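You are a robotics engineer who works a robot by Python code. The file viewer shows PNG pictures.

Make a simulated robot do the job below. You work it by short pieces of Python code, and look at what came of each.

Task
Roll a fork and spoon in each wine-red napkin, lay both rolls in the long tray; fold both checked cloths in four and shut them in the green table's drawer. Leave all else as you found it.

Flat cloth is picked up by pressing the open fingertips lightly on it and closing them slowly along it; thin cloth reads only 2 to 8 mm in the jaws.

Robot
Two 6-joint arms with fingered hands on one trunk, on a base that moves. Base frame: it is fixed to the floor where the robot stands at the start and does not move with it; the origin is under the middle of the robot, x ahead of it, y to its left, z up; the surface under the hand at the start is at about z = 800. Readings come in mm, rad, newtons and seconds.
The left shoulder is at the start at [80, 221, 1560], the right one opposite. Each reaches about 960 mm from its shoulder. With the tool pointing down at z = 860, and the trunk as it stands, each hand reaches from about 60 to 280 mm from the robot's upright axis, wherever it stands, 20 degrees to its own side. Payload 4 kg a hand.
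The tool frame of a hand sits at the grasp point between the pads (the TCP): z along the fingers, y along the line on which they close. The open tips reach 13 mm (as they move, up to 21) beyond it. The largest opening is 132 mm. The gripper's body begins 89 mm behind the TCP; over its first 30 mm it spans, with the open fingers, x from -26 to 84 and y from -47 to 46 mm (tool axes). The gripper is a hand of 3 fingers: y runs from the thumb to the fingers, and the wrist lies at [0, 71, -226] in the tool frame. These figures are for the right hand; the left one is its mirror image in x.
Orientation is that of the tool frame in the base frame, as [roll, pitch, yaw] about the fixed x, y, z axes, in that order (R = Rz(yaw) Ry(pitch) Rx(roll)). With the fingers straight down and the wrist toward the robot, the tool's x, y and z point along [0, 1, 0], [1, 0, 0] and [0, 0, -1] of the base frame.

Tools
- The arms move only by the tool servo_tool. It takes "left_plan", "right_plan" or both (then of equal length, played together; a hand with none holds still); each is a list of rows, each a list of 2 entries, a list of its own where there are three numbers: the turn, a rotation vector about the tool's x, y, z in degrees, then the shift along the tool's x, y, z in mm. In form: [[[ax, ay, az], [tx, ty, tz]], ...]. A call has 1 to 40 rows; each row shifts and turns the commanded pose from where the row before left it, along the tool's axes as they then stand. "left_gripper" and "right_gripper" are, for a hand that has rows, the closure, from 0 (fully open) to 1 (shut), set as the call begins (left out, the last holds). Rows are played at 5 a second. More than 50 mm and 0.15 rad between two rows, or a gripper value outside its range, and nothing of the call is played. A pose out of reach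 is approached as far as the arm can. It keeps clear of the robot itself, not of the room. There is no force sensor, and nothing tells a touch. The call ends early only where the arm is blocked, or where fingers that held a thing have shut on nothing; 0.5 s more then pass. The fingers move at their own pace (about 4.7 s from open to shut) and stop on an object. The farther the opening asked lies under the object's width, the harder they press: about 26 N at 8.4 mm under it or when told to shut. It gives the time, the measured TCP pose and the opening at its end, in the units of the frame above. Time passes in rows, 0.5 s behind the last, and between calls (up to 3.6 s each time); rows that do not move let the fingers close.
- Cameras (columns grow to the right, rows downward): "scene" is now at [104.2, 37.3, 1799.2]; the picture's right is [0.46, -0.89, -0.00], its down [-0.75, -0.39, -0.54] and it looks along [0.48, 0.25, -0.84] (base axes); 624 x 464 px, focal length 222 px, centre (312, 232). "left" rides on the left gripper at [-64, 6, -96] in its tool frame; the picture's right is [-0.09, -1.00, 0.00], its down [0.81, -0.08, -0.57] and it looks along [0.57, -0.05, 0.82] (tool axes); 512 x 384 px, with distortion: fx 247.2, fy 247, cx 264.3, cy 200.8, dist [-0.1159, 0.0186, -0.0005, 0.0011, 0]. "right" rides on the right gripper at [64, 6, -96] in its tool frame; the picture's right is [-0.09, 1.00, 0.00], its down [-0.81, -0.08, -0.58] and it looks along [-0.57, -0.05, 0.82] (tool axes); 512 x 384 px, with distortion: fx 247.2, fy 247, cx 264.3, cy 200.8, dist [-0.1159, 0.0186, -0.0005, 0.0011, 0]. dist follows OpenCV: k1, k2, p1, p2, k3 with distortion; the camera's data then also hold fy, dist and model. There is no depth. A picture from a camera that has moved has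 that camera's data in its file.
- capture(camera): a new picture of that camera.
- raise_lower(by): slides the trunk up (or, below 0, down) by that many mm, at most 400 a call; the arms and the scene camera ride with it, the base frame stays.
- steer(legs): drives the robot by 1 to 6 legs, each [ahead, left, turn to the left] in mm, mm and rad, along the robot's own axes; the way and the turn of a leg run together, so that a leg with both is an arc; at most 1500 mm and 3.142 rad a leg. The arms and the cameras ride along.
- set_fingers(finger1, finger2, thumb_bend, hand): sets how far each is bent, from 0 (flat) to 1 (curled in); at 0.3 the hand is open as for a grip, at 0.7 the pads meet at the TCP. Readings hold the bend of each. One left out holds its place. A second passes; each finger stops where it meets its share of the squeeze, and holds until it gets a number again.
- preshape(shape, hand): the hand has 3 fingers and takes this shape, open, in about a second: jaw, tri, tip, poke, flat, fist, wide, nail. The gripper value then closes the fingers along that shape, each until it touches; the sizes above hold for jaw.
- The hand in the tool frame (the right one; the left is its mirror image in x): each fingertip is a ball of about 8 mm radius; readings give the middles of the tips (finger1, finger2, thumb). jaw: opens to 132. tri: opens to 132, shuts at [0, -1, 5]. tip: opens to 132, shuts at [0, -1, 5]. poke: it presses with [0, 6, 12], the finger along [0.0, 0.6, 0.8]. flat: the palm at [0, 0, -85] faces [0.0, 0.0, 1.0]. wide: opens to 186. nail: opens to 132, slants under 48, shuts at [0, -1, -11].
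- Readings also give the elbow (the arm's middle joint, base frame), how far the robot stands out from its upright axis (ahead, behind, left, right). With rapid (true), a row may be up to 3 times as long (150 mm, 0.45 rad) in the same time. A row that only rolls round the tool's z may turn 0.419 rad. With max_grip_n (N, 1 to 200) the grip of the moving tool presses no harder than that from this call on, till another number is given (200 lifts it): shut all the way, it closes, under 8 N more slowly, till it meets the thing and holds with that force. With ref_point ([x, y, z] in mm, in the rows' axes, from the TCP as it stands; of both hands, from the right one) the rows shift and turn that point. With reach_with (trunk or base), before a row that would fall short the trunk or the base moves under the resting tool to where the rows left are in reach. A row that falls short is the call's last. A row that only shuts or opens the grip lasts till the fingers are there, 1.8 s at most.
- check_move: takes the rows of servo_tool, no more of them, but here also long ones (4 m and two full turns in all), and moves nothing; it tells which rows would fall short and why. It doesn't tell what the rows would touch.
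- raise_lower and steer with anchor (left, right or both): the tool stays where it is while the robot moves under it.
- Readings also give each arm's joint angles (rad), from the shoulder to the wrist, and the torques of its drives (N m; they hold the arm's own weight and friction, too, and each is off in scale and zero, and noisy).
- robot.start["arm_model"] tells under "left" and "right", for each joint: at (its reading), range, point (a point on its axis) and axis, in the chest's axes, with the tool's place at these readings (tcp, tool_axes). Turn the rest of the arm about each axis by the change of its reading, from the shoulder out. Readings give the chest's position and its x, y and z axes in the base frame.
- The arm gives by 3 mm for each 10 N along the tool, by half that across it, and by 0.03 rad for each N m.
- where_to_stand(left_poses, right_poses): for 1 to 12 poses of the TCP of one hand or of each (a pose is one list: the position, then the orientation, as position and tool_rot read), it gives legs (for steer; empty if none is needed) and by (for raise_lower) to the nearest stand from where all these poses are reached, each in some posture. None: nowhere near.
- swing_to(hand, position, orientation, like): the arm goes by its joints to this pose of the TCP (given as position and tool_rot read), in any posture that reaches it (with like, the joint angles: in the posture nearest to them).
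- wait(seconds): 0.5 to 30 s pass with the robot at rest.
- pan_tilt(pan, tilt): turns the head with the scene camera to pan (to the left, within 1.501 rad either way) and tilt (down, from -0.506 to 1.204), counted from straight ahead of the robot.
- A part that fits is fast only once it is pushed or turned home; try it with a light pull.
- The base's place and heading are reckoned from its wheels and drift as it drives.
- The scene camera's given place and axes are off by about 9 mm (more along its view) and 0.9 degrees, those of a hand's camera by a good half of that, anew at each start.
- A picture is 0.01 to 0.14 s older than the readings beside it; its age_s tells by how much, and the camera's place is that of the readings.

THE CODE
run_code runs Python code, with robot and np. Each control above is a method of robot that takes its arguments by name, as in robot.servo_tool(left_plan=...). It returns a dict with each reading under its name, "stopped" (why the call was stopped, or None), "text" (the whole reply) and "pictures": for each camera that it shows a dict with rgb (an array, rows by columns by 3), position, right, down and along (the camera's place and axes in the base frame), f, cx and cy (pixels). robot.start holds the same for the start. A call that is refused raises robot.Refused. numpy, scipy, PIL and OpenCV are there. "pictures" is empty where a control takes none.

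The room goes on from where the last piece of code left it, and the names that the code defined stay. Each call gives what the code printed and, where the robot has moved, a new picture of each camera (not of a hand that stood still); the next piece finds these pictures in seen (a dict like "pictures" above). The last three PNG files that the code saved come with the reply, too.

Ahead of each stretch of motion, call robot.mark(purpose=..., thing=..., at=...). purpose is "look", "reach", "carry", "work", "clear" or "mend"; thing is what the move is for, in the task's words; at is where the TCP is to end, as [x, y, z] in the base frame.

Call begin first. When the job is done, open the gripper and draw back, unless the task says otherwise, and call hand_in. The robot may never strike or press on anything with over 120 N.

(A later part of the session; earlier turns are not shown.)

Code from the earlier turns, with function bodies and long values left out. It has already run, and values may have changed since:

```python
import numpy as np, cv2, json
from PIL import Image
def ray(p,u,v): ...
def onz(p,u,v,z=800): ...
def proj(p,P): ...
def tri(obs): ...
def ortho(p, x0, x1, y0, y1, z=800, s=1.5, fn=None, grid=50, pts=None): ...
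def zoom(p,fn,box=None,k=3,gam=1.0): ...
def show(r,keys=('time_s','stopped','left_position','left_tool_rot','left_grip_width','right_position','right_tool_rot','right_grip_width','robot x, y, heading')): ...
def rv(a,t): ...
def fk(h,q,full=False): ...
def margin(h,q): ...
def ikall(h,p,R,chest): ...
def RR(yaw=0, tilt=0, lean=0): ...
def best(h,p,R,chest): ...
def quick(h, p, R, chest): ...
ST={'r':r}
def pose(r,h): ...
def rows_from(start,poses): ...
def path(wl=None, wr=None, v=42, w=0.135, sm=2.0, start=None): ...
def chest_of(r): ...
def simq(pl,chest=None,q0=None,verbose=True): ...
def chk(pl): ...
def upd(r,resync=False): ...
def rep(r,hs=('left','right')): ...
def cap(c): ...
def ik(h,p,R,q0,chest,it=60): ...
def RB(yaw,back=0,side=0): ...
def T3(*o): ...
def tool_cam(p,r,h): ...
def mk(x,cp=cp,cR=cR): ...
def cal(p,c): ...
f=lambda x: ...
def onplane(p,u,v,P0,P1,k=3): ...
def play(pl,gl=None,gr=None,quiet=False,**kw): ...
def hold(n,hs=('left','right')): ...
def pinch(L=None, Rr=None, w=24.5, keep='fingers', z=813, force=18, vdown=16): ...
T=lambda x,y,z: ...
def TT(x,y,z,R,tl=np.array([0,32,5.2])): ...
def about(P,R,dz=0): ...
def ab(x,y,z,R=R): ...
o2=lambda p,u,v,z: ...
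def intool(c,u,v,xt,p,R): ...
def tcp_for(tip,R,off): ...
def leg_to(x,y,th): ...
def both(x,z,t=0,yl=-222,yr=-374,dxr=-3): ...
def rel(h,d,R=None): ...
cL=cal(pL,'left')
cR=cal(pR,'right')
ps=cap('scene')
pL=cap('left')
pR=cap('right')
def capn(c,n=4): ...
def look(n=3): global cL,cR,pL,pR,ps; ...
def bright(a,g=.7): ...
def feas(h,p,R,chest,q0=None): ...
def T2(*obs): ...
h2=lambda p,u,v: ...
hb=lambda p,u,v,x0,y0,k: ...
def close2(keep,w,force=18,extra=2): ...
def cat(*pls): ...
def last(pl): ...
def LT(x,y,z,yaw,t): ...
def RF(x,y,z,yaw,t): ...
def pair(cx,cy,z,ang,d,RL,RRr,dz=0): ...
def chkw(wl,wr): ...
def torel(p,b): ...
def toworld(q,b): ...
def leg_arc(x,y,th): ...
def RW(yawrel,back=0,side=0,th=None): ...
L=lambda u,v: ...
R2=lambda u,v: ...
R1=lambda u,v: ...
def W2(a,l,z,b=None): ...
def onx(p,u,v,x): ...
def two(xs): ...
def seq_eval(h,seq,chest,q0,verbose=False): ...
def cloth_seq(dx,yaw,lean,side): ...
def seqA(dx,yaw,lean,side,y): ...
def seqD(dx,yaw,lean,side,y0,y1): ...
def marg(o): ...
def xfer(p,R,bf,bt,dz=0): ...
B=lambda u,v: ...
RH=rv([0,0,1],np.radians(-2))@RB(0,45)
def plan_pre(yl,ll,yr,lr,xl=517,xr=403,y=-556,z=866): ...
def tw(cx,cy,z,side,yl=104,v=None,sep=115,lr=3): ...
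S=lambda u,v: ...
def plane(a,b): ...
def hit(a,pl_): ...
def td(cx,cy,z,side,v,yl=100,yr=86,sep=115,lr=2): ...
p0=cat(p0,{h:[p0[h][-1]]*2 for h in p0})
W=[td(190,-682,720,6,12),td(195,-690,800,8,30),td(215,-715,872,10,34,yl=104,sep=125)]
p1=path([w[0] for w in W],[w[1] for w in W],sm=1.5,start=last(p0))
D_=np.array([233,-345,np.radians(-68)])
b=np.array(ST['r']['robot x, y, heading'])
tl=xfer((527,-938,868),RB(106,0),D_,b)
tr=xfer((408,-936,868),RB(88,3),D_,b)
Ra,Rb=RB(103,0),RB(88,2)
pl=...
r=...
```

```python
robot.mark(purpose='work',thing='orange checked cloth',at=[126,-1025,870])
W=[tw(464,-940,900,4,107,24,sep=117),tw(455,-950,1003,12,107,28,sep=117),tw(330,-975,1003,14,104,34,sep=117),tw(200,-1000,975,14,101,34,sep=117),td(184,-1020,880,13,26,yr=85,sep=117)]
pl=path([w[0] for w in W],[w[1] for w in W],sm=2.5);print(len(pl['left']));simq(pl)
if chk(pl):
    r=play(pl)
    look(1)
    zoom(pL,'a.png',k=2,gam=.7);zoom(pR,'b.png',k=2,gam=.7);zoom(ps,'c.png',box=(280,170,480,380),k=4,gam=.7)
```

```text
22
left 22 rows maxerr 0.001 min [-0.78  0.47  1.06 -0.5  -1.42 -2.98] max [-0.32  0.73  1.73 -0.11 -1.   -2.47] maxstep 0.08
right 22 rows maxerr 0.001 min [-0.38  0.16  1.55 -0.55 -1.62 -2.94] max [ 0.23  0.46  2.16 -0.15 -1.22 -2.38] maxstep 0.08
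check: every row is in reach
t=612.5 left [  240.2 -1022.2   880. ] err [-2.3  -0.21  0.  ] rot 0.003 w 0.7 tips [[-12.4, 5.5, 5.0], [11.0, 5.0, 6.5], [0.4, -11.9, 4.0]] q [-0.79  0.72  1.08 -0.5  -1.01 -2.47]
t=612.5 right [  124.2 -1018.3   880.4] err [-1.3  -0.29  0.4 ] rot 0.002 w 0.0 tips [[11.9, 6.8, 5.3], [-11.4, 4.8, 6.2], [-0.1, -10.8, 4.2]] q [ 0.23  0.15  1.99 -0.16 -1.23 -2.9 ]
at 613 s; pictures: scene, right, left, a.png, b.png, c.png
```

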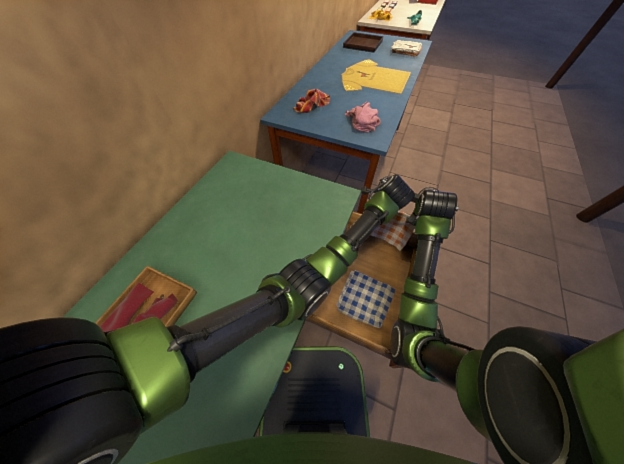

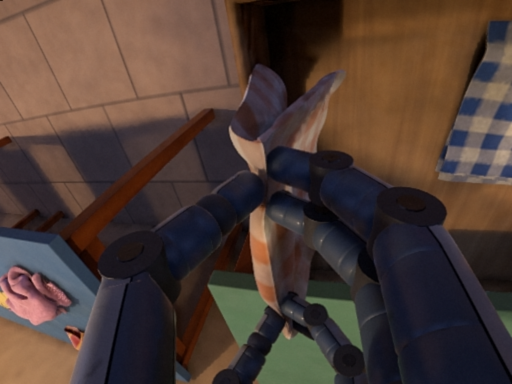

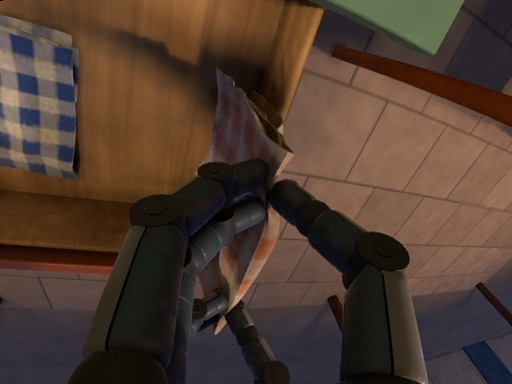

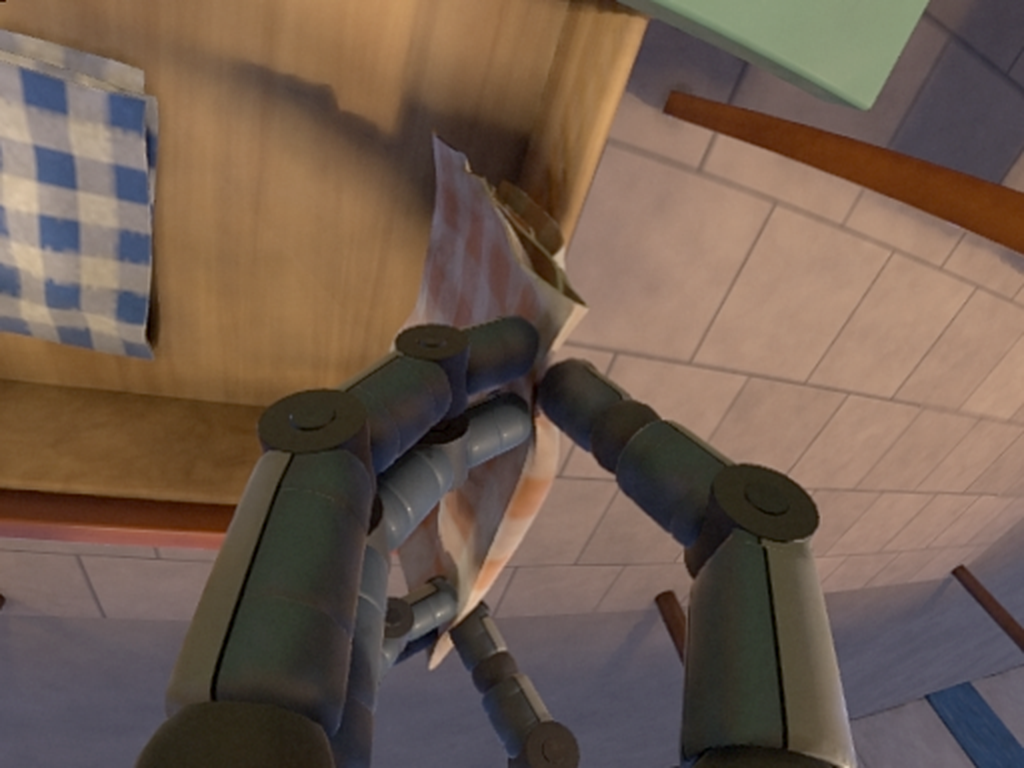

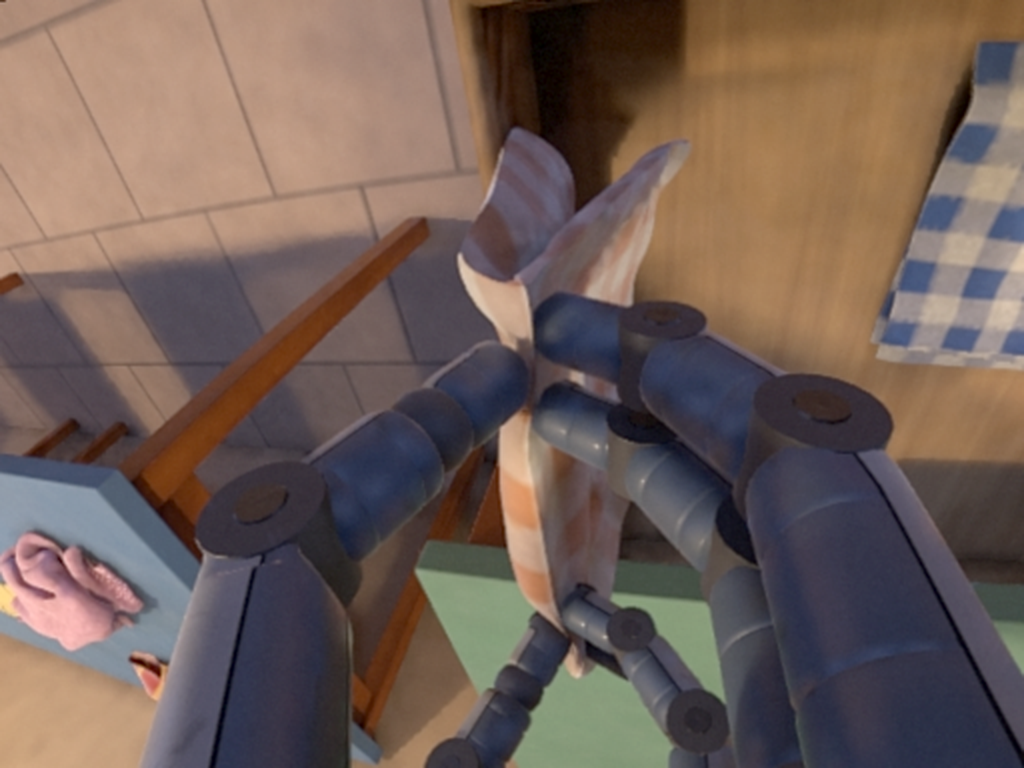

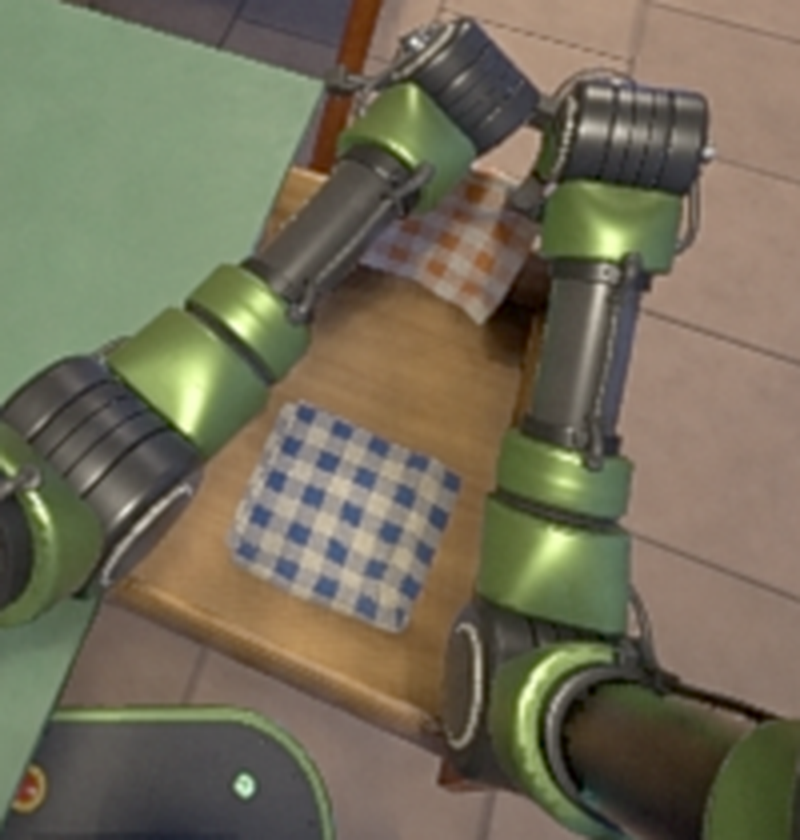

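```python
look(4)
zoom(pL,'a.png',k=2,gam=.6);zoom(pR,'b.png',k=2,gam=.6);zoom(ps,'c.png',box=(350,200,430,270),k=10,gam=.7)
```

```text
at 614 s; pictures: a.png, b.png, c.png
```

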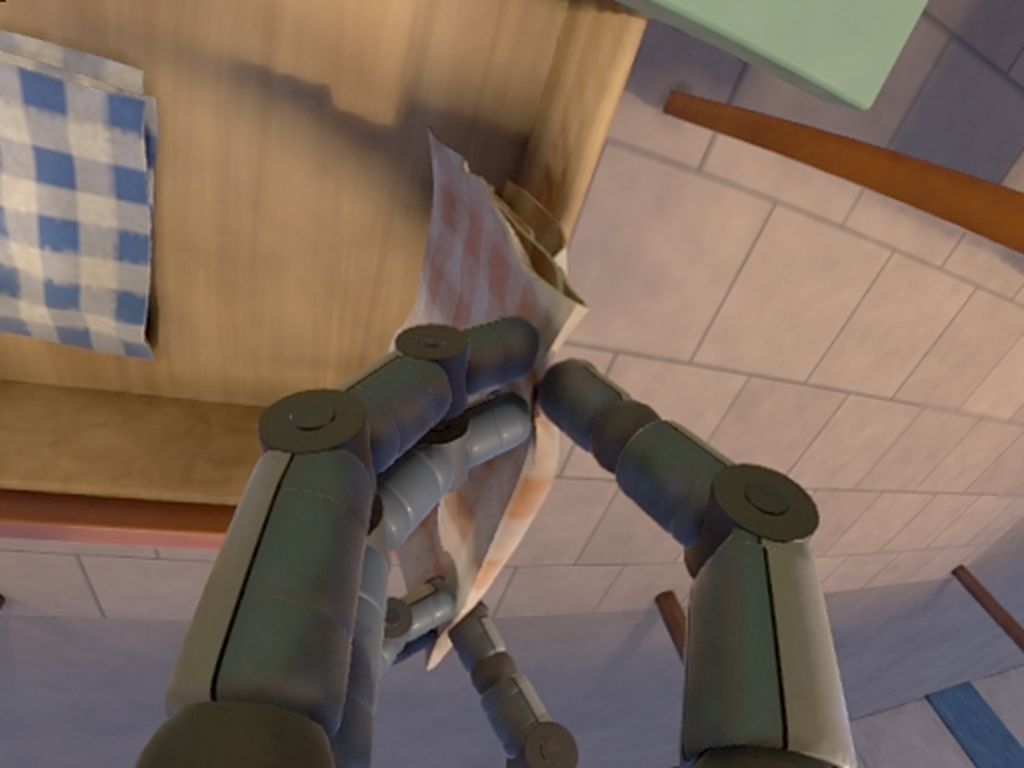

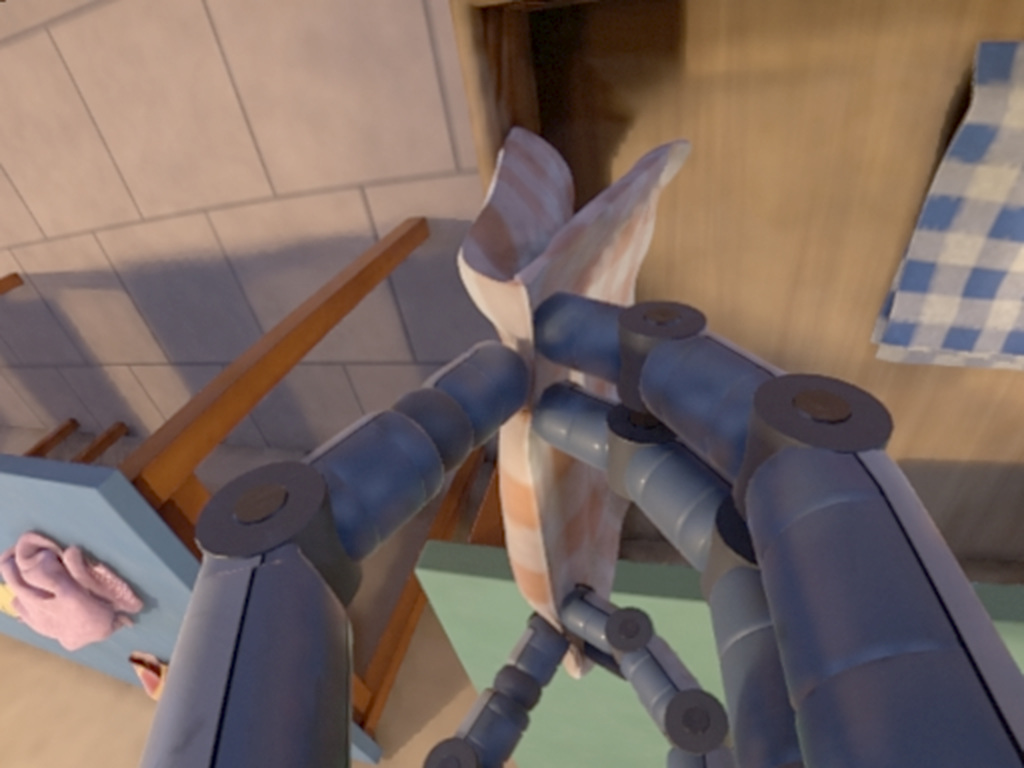

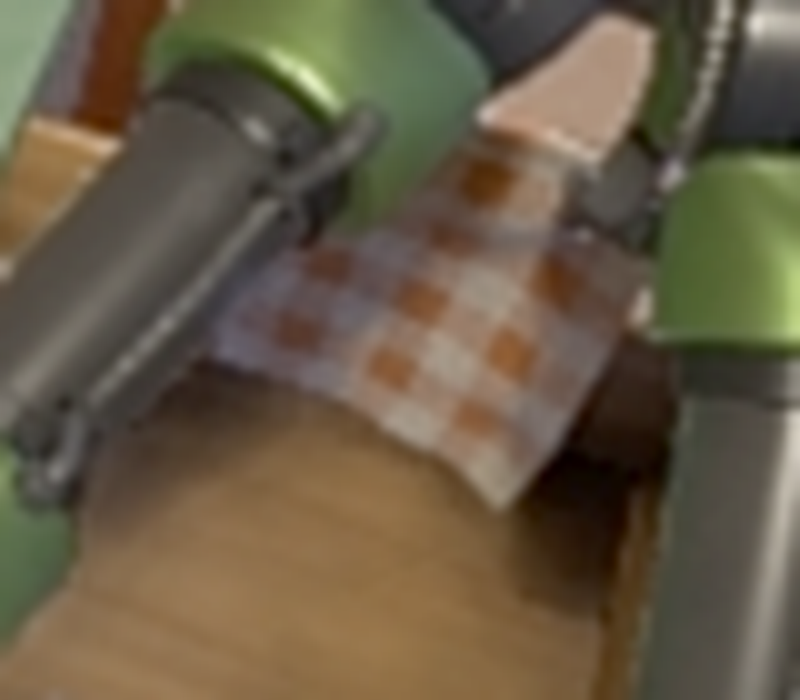

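```python
print('lead near',T2(h2(cR,688,143),hb(ps,500,512,350,200,10)))
for z in (705,720,735):
    print(z,'lead near',o2(cR,688,143,z).round(),'trail near',o2(cR,515,130,z).round(),'lead far',o2(cL,430,128,z).round(),'trail far',o2(cL,508,183,z).round(),'lead mid R',o2(cR,633,300,z).round())
print('blue far corner',T2(h2(cL,143,70),h2(cR,877,358)),'near',T2(h2(cL,152,358),h2(cR,977,42)))
print('right wall floor',o2(cL,555,60,647).round(),'top',o2(cL,622,25,750).round(),o2(cR,475,40,750).round())
print('table edge',o2(cL,650,15,801).round(),o2(cL,868,108,801).round(),o2(cR,900,600,801).round(),'panel',o2(cL,100,525,771).round(),o2(cL,100,542,771).round())
```

```text
lead near (array([ 105.4, -979.6,  721.8]), [1.3, 1.3])
705 lead near [ 110. -980.  705.] trail near [   93. -1062.   705.] lead far [  273. -1004.   705.] trail far [  255. -1048.   705.] lead mid R [  192. -1011.   705.]
720 lead near [ 107. -980.  720.] trail near [   91. -1058.   720.] lead far [  275. -1003.   720.] trail far [  258. -1045.   720.] lead mid R [  184. -1010.   720.]
735 lead near [ 104. -981.  735.] trail near [   89. -1054.   735.] lead far [  277. -1002.   735.] trail far [  261. -1041.   735.] lead mid R [  176. -1008.   735.]
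blue far corner (array([ 268.6, -851.5,  654.1]), [1.7, 1.7]) near (array([  83.2, -834.5,  649.6]), [0.3, 0.3])
right wall floor [  319. -1072.   647.] top [  336. -1068.   750.] [   52. -1059.   750.]
table edge [  335. -1057.   801.] [  336. -1156.   801.] [ 331. -863.  801.] panel [  48. -840.  771.] [  32. -836.  771.]
at 614 s; pictures: none, as the robot has not moved
```

```python
def t3(y,z,side,v,yr=85): return td(181,y,z,side,v,yr=yr,sep=117)
def mk(y0,s0):
    W=[t3(-1035,938,18,26),t3(y0,938,s0,22,83)]
    p1=path([w[0] for w in W],[w[1] for w in W],sm=2)
    W=[t3(y0+12,880,s0,20,83),t3(-1060,822,24,22,83),t3(-962,788,20,22),t3(-925,738,16,16),t3(-897,702,12,12),t3(-872,686,9,9)]
    p2=path([w[0] for w in W],[w[1] for w in W],sm=1.5,start=last(p1))
    return p1,p2
for y0,s0 in ((-1118,28),(-1118,34),(-1110,32)):
    p1,p2=mk(y0,s0);pl=cat(p1,p2);print(y0,s0,len(pl['left']));simq(pl);chk(pl)
```

```text
-1118 28 33
left 33 rows maxerr 0.001 min [-0.89  0.34  0.69 -0.86 -1.03 -2.49] max [-0.76  0.92  1.2  -0.5  -0.62 -2.09] maxstep 0.10
right 33 rows maxerr 0.001 min [ 0.15 -0.29  1.79 -0.3  -1.25 -2.91] max [ 0.24  0.29  2.03 -0.17 -0.76 -2.68] maxstep 0.07
check: every row is in reach
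-1118 34 33
left 33 rows maxerr 0.001 min [-0.89  0.34  0.77 -0.99 -1.03 -2.48] max [-0.77  0.85  1.2  -0.5  -0.58 -1.97] maxstep 0.10
right 33 rows maxerr 0.001 min [ 0.15 -0.29  1.8  -0.31 -1.25 -2.91] max [ 0.24  0.23  2.03 -0.17 -0.72 -2.68] maxstep 0.10
check: every row is in reach
-1110 32 32
left 32 rows maxerr 0.001 min [-0.89  0.34  0.8  -0.91 -1.02 -2.48] max [-0.77  0.83  1.2  -0.5  -0.61 -2.05] maxstep 0.10
right 32 rows maxerr 0.001 min [ 0.15 -0.29  1.81 -0.3  -1.25 -2.91] max [ 0.24  0.23  2.03 -0.17 -0.76 -2.68] maxstep 0.11
check: every row is in reach
at 614 s; pictures: scene
```

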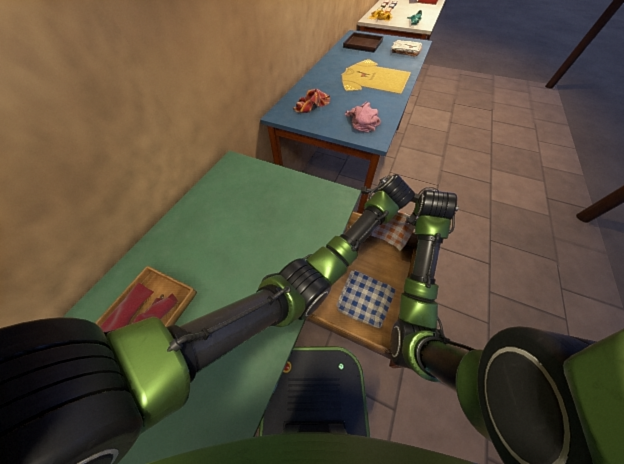

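```python
robot.mark(purpose='carry',thing='orange checked cloth',at=[122,-872,686])
p1,p2=mk(-1128,30)
if chk(cat(p1,p2)):
    r=play(p1)
    look(1)
    zoom(pL,'a.png',k=2,gam=.6);zoom(pR,'b.png',k=2,gam=.6)
    a=ortho(cR,20,330,-1200,-950,z=765,s=3,grid=20);Image.fromarray(bright(a,.7)).save('c.png')
```

```text
check: every row is in reach
t=616.4 left [  236.8 -1130.8   937.3] err [-2.7  -0.81 -0.7 ] rot 0.004 w 0.7 tips [[-12.4, 5.5, 5.0], [11.0, 5.0, 6.5], [0.4, -11.9, 4.0]] q [-0.76  0.94  0.72 -0.81 -0.65 -2.17]
t=616.4 right [  120.9 -1126.    938.3] err [-1.6   0.01  0.3 ] rot 0.007 w 0.0 tips [[12.0, 6.0, 4.9], [-11.4, 4.8, 6.2], [-0.1, -10.8, 4.2]] q [ 0.25  0.29  1.84 -0.22 -0.94 -2.85]
at 617 s; pictures: scene, right, left, a.png, b.png, c.png
```

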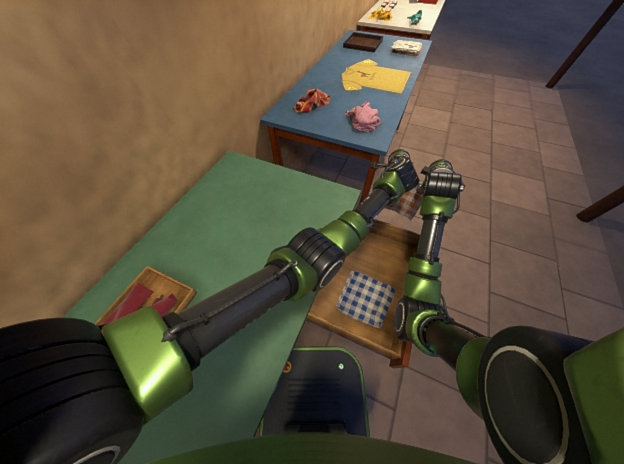

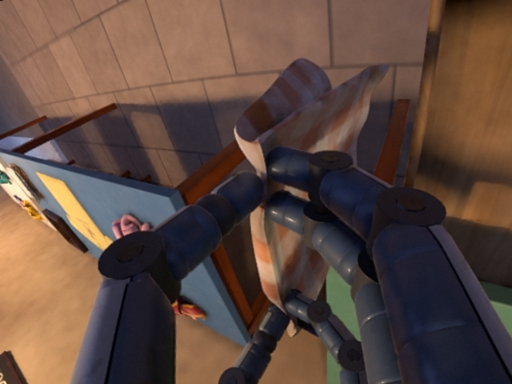

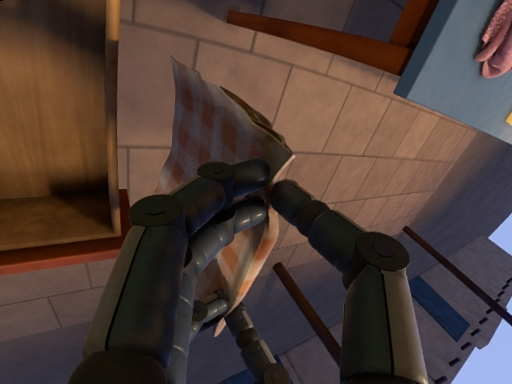

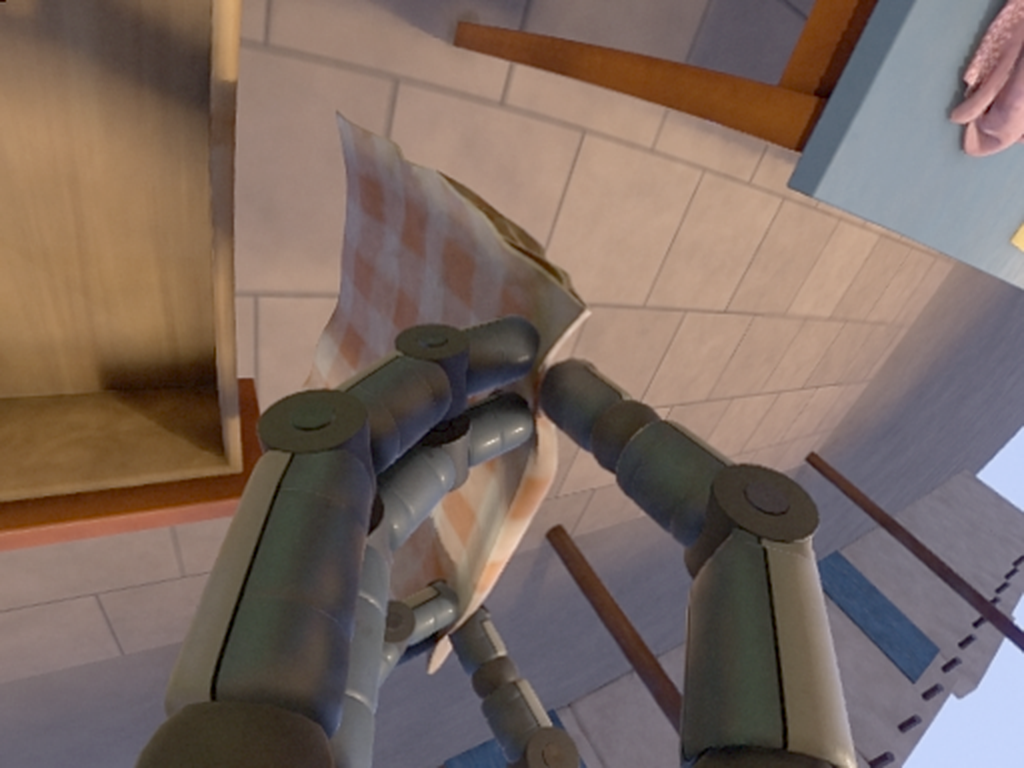

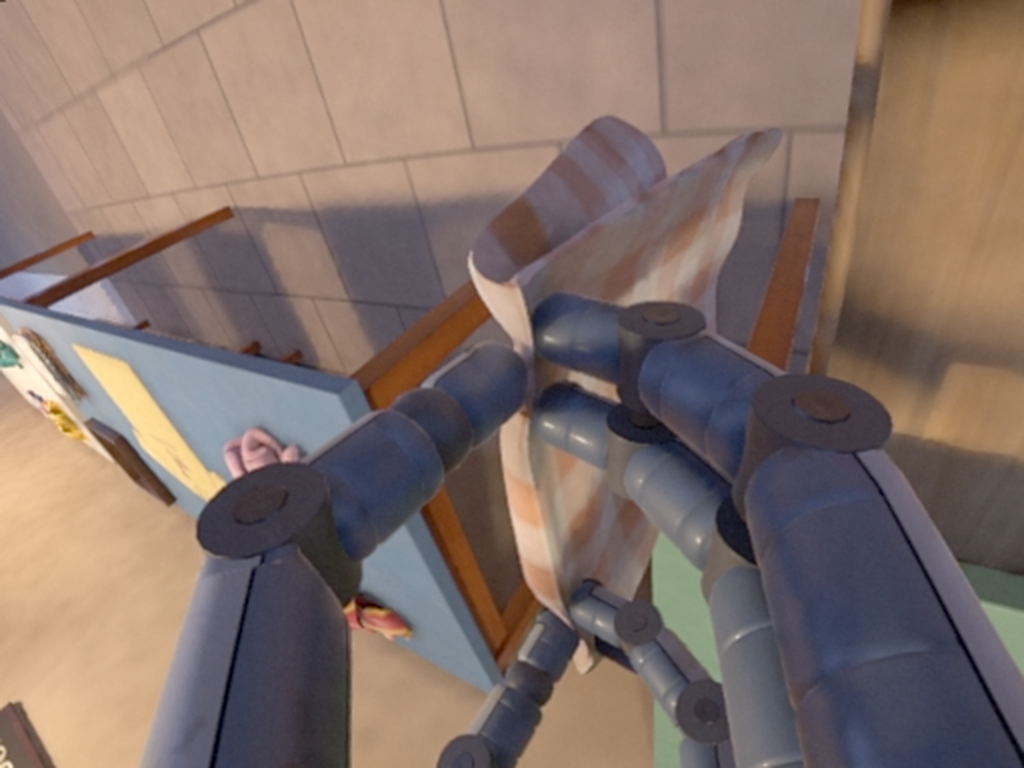

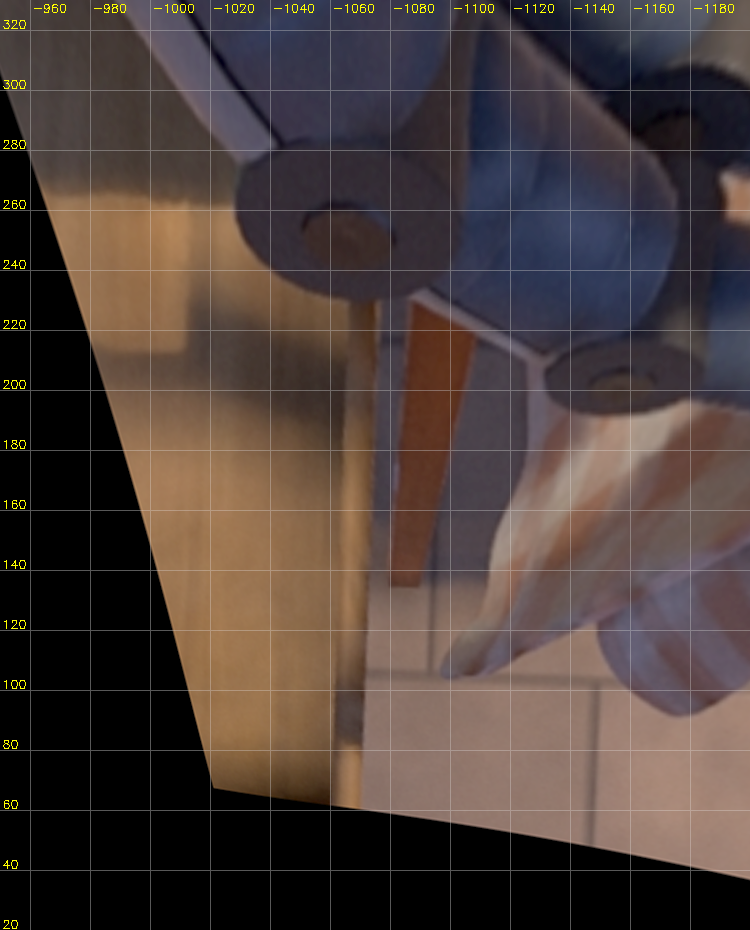

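```python
if chk(p2):
    r=play(p2)
    look(4)
    zoom(pL,'a.png',k=2,gam=.6);zoom(pR,'b.png',k=2,gam=.6)
    a=ortho(cL,60,320,-1090,-810,z=655,s=3.4,grid=20);Image.fromarray(bright(a,.6)).save('c.png')
```

```text
check: every row is in reach
t=623.0 left [ 237.2 -874.1  686.6] err [-2.3  -0.11  0.6 ] rot 0.001 w 0.7 tips [[-12.4, 5.5, 5.0], [11.0, 5.0, 6.5], [0.4, -11.9, 4.0]] q [-0.9   0.34  1.16 -0.64 -0.88 -2.19]
t=623.0 right [ 121.  -870.8  686.8] err [-1.5  -0.79  0.8 ] rot 0.005 w 0.0 tips [[12.0, 6.0, 4.9], [-11.4, 4.8, 6.2], [-0.1, -10.8, 4.2]] q [ 0.17 -0.29  1.89 -0.28 -0.77 -2.7 ]
at 623 s; pictures: scene, right, left, a.png, b.png, c.png
```

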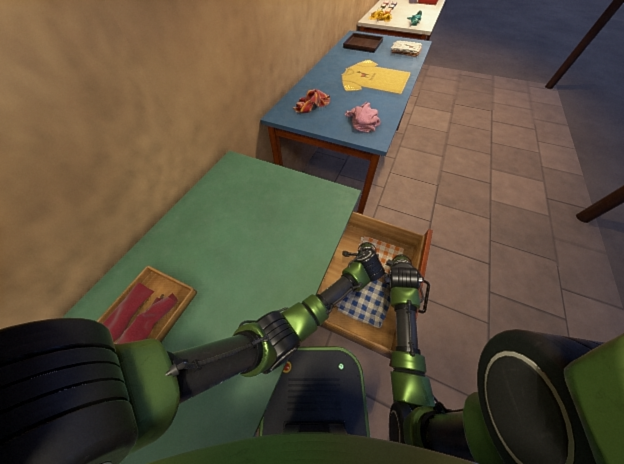

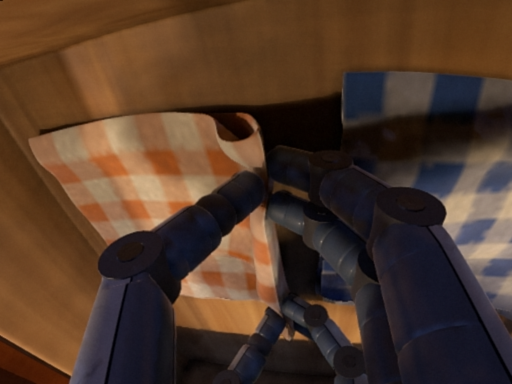

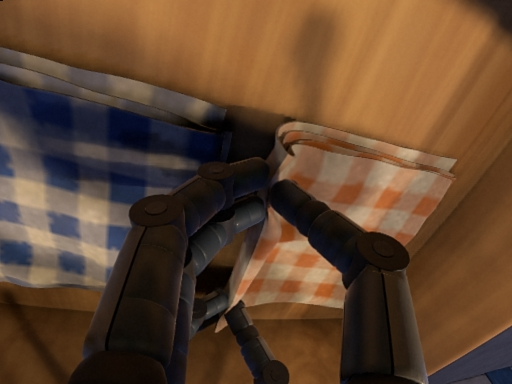

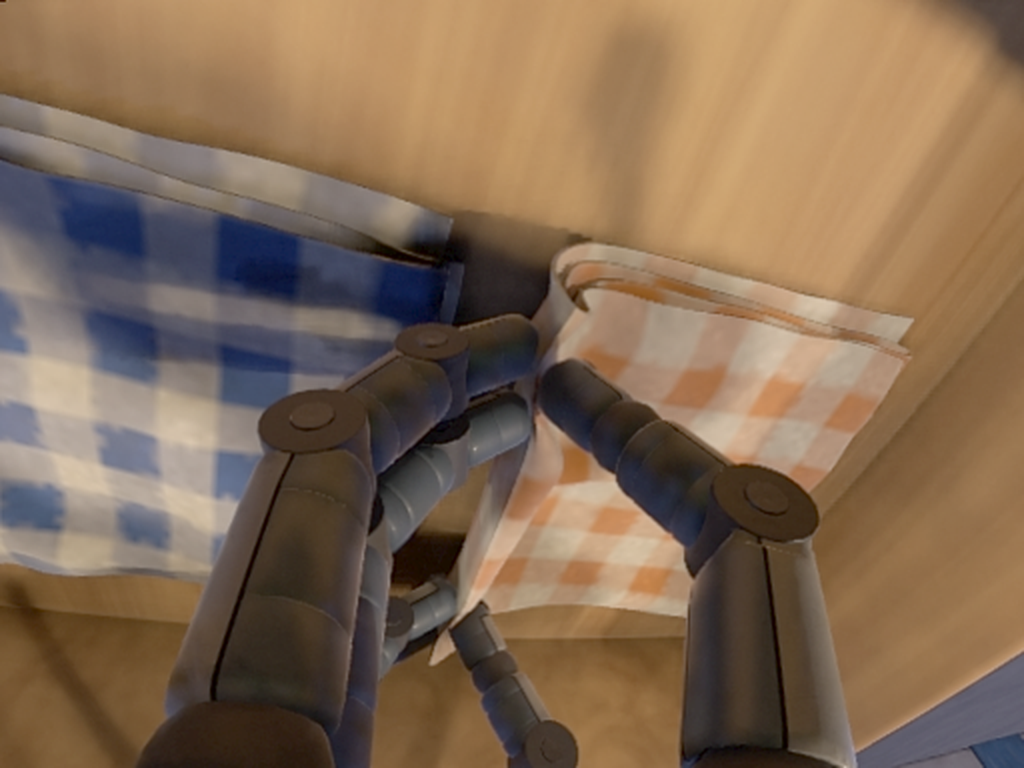

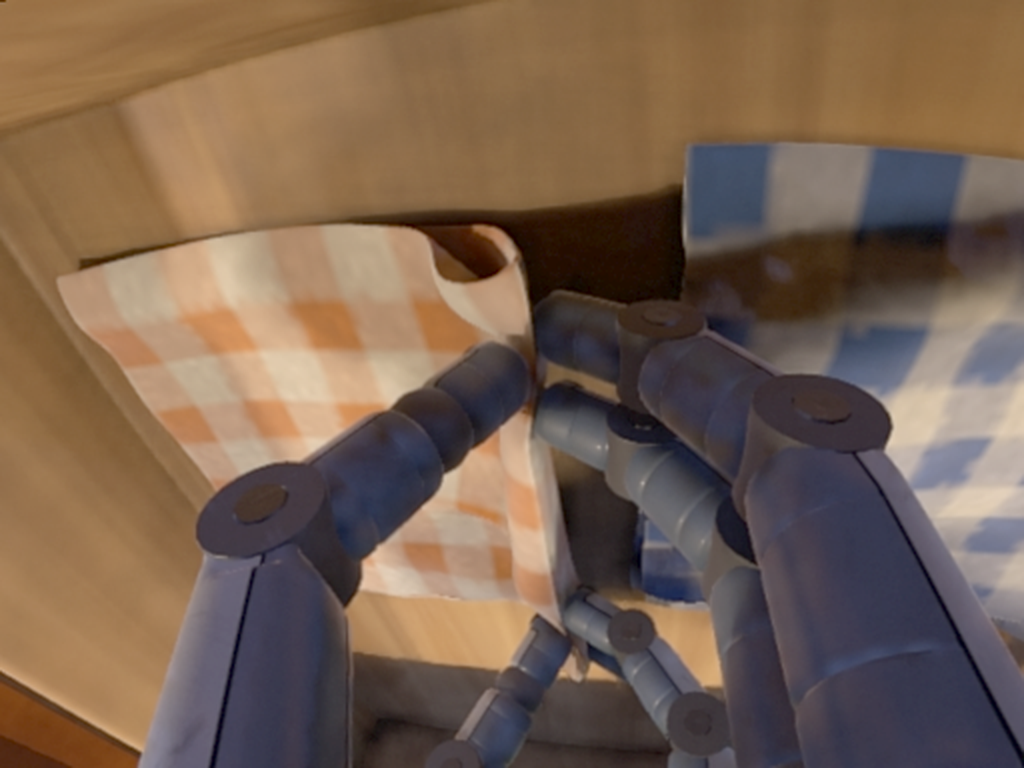

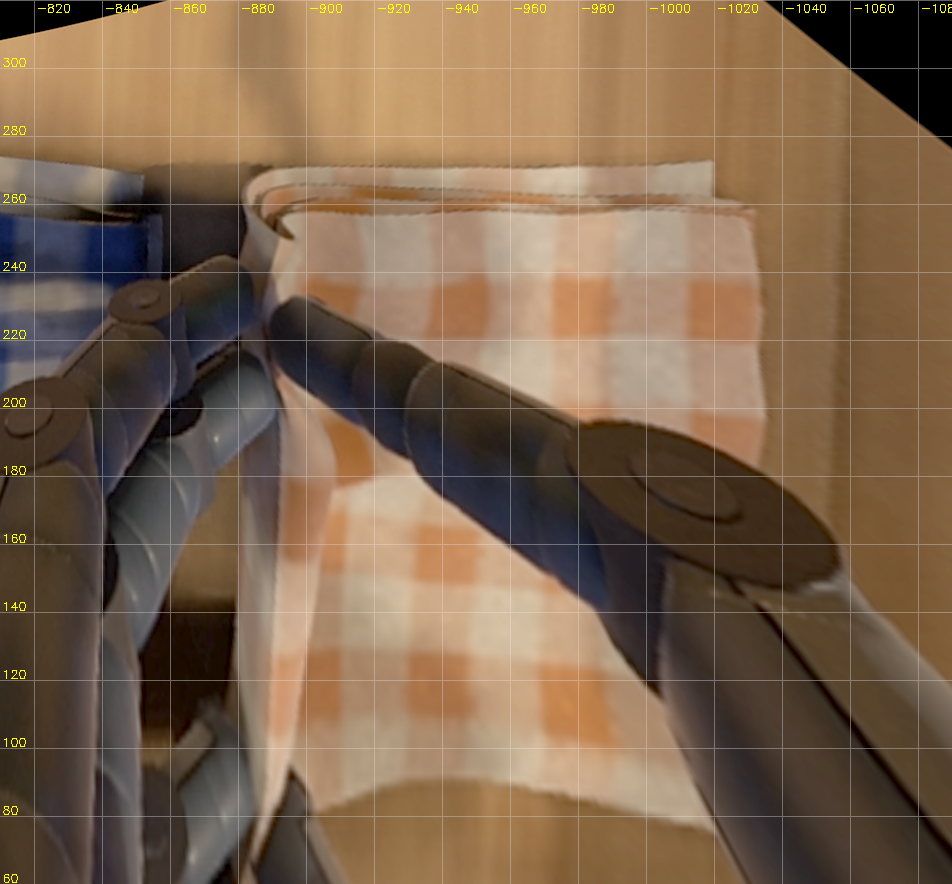

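```python
robot.mark(purpose='clear',thing='orange checked cloth',at=[120,-880,870])
W=[t3(-866,685,7,4)]
p0=path([w[0] for w in W],[w[1] for w in W],sm=1);p0=cat(p0,{h:[p0[h][-1]]*2 for h in p0})
W=[t3(-860,722,7,12),t3(-858,800,8,30)]
wl=[w[0] for w in W]+[([290,-860,885],RB(106,0,10),34)];wr=[w[1] for w in W]+[([110,-860,870],RB(75,4,8),34)]
p1=path(wl,wr,sm=1.5,start=last(p0))
pl=cat(p0,p1)
if chk(pl):
    r=play(pl,gl=0.74,gr=0.74)
    look(4)
    zoom(pL,'a.png',k=2,gam=.6);zoom(pR,'b.png',k=2,gam=.6)
    a=ortho(cL,30,330,-1090,-630,z=657,s=2.2,grid=20);Image.fromarray(bright(a,.7)).save('c.png')
```

```text
check: every row is in reach
t=627.6 left [ 290.7 -860.   884.5] err [ 0.7  0.  -0.5] rot 0.004 w 33.7 tips [[-12.0, 24.8, 5.0], [12.5, 25.7, 6.2], [0.0, -26.3, 3.7]] q [-0.83  0.31  1.79 -0.5  -1.39 -2.5 ]
t=627.6 right [ 110.5 -860.2  869.9] err [ 0.5 -0.2 -0.1] rot 0.005 w 35.4 tips [[11.6, 24.8, 5.1], [-12.0, 24.4, 4.9], [0.7, -26.7, 3.8]] q [ 0.19 -0.2   2.37 -0.26 -1.39 -2.7 ]
at 628 s; pictures: scene, right, left, a.png, b.png, c.png
```

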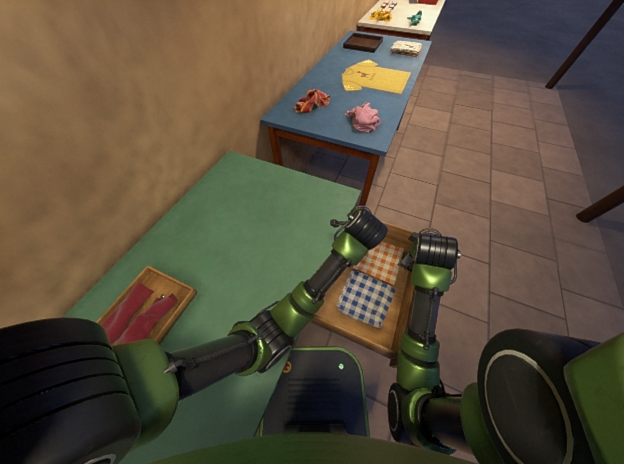

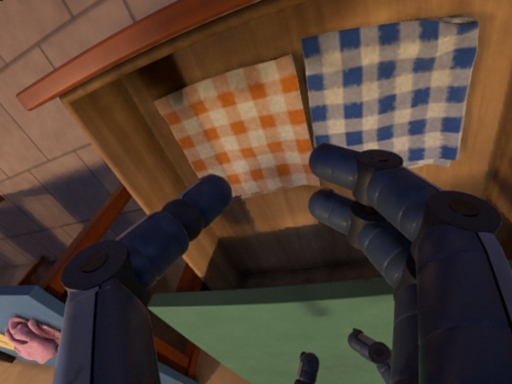

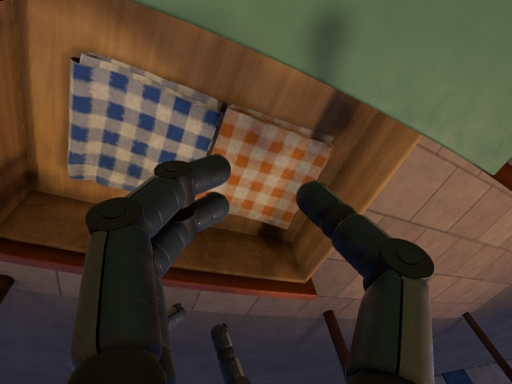

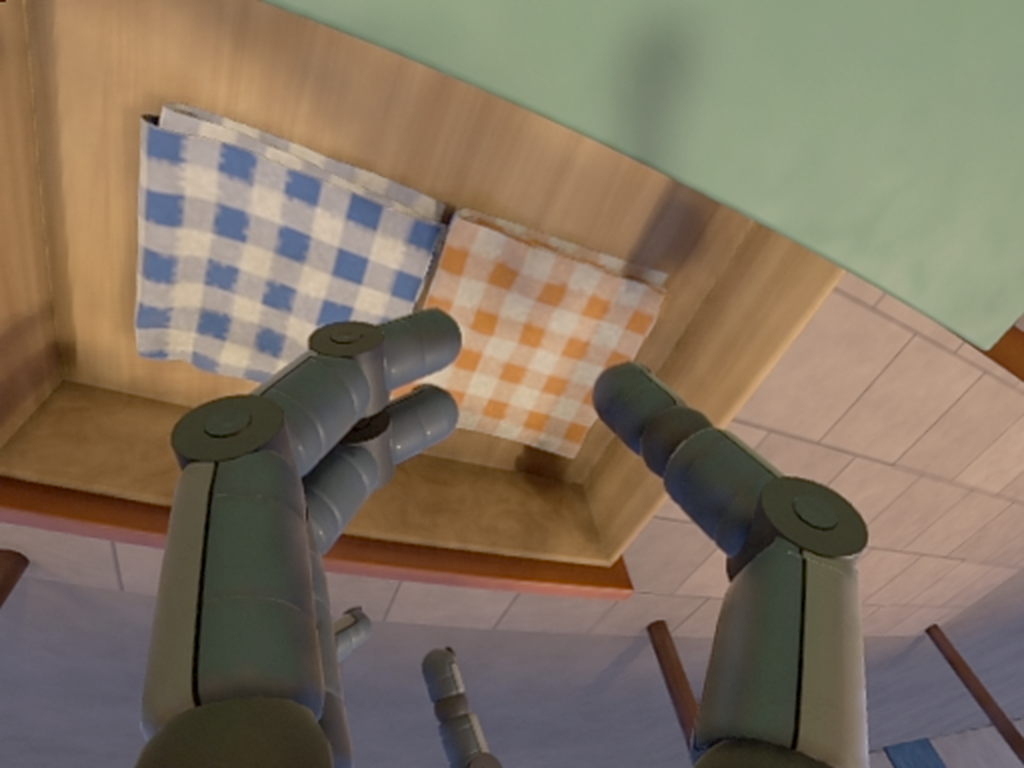

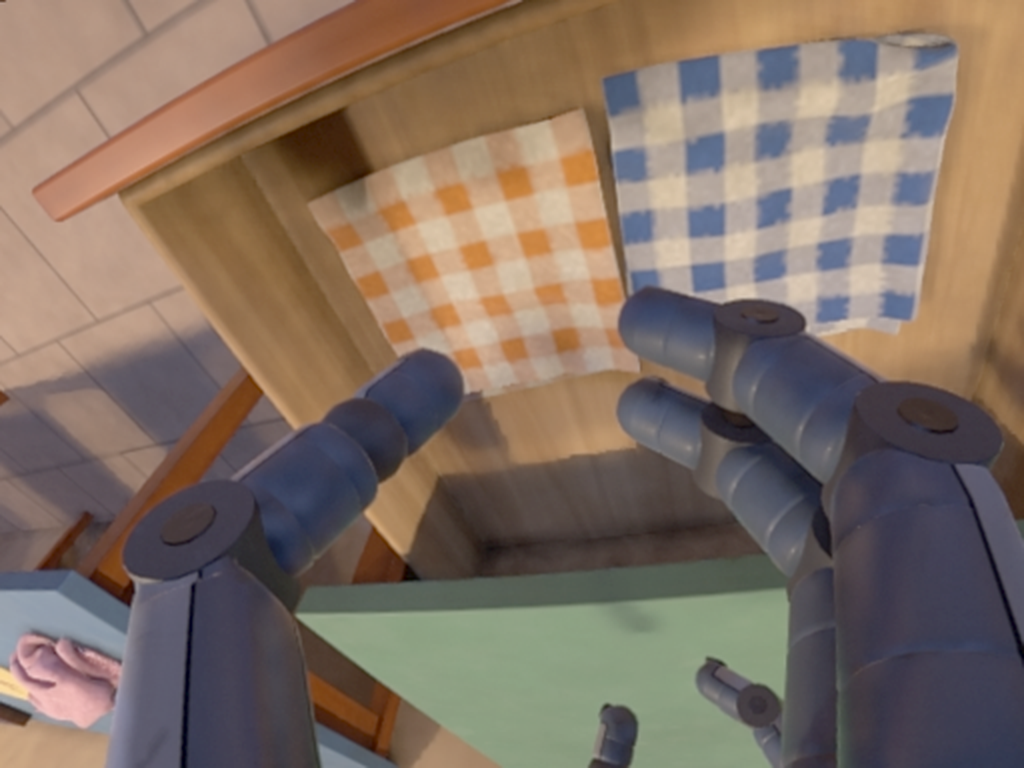

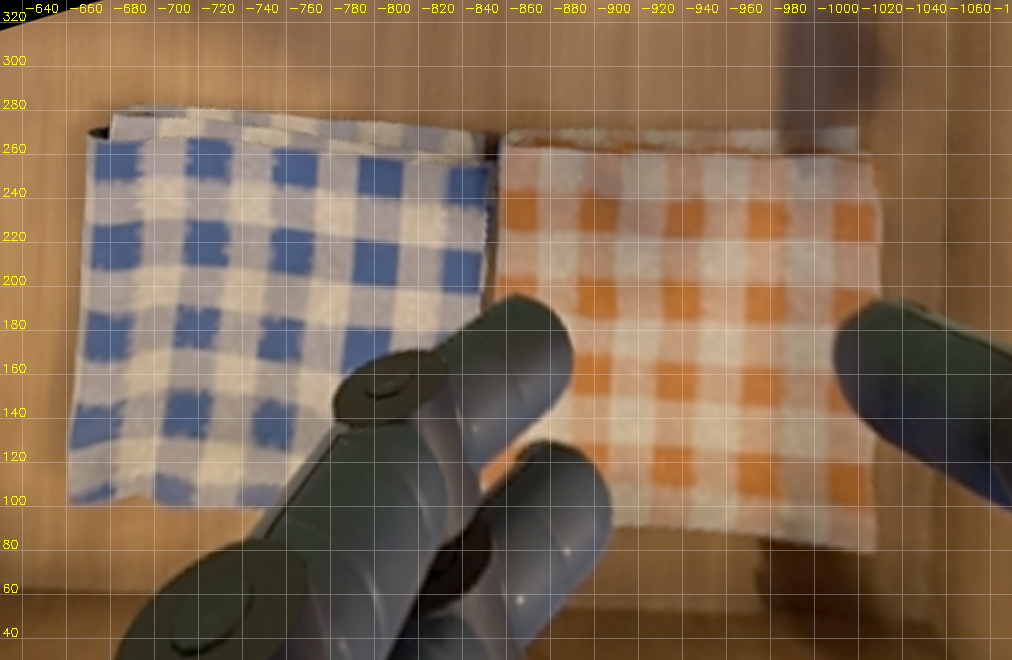

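```python
print('scene handle',onz(ps,429,290,704),onz(ps,426.5,311,704))
bar=np.array([-26,-822,703.3])
robot.mark(purpose='reach',thing="green table's drawer",at=bar.round().tolist())
wr=[([20,-845,868],RB(48,18)),([-70,-826,800],RB(15,38)),(bar-32*RH[:,2],RH,24)]
wl=[([400,-780,920],RB(125,0,5)),([520,-690,950],RB(150,0,0)),([600,-630,965],RB(172,0,0))]
pl=path(wl,wr,v=42,w=0.145,sm=2);print(len(pl['left']));simq(pl)
if chk(pl):
    r=play(pl)
    look(3)
    im=bright(cR['rgb'],.6).copy();im=cv2.resize(im,None,fx=2,fy=2,interpolation=cv2.INTER_CUBIC)
    pts=np.array([bar+[2.1,60,0],bar,bar+[-2.1,-60,0],bar+[42,58.6,0],bar+[38,-61.4,0]])
    for u,v in proj(cR,pts): cv2.circle(im,(int(2*u+.5),int(2*v+.5)),4,(0,255,255),1)
    Image.fromarray(im).save('a.png');zoom(pL,'b.png',k=2,gam=.7)
```

```text
scene handle [ -34.56 -863.19  704.  ] [ -35.43 -779.69  704.  ]
14
left 14 rows maxerr 0.114 min [-0.81  0.09  1.81 -0.77 -2.01 -2.5 ] max [-0.17  0.3   2.45 -0.5  -1.4  -2.47] maxstep 0.08
right 14 rows maxerr 0.001 min [ 0.21 -0.19  1.7  -0.26 -1.8  -2.69] max [ 0.99  0.01  2.36  0.07 -1.4  -2.12] maxstep 0.10
check: left hand would fall short: row 11, 12, 13 (row 11: joint 5 at its end (1 is at the shoulder); short by 19.0 mm and 0.07 rad; the last pose is in reach with the trunk moved by 50.0 mm; with reach_with the robot looks for a place from which the rows are in reach)
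left fingertips at the last pose, as now bent (base frame): [[577.0, -614.0, 960.0], [573.0, -638.0, 959.0], [626.0, -633.0, 961.0]]
right fingertips at the last pose, as now bent (base frame): [[-27.0, -810.0, 741.0], [-28.0, -834.0, 741.0], [-64.0, -821.0, 706.0]]
at 628 s; pictures: scene
```

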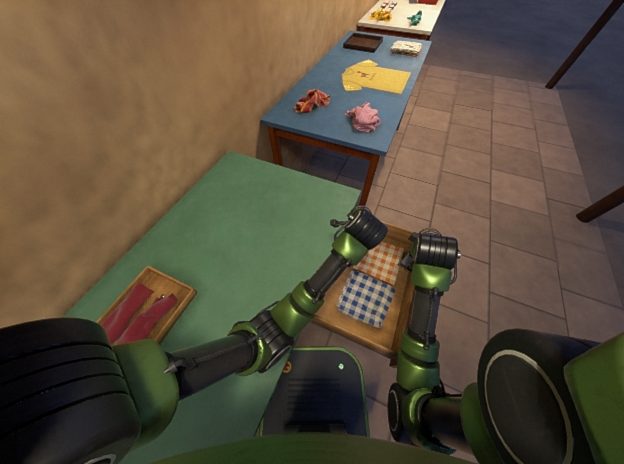

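```python
wl=[([380,-820,910],RB(110,0,10)),([470,-790,920],RB(114,0,10)),([520,-775,925],RB(118,0,10))]
pl=path(wl,wr,v=42,w=0.145,sm=2)
if chk(pl):
    r=play(pl)
    look(3)
    im=bright(cR['rgb'],.6).copy();im=cv2.resize(im,None,fx=2,fy=2,interpolation=cv2.INTER_CUBIC)
    pts=np.array([bar+[2.1,60,0],bar,bar+[-2.1,-60,0],bar+[42,58.6,0],bar+[38,-61.4,0]])
    for u,v in proj(cR,pts): cv2.circle(im,(int(2*u+.5),int(2*v+.5)),4,(0,255,255),1)
    Image.fromarray(im).save('a.png')
    ortho(ps,700,980,-560,-100,z=820,s=2.2,fn='b.png',grid=0)
```

```text
check: every row is in reach
t=630.9 left [ 520.6 -774.8  924.8] err [ 0.6  0.2 -0.2] rot 0.001 w 33.7 tips [[-12.0, 24.8, 5.0], [12.5, 25.7, 6.2], [0.0, -26.3, 3.7]] q [-0.34  0.08  2.25 -0.27 -1.51 -2.78]
t=630.9 right [ -48.3 -821.5  726.8] err [ 0.31 -0.29  0.87] rot 0.000 w 35.4 tips [[11.6, 24.8, 5.1], [-12.0, 24.4, 4.9], [0.7, -26.7, 3.8]] q [ 0.99  0.01  1.71  0.07 -1.76 -2.13]
at 631 s; pictures: scene, right, left, a.png, b.png
```

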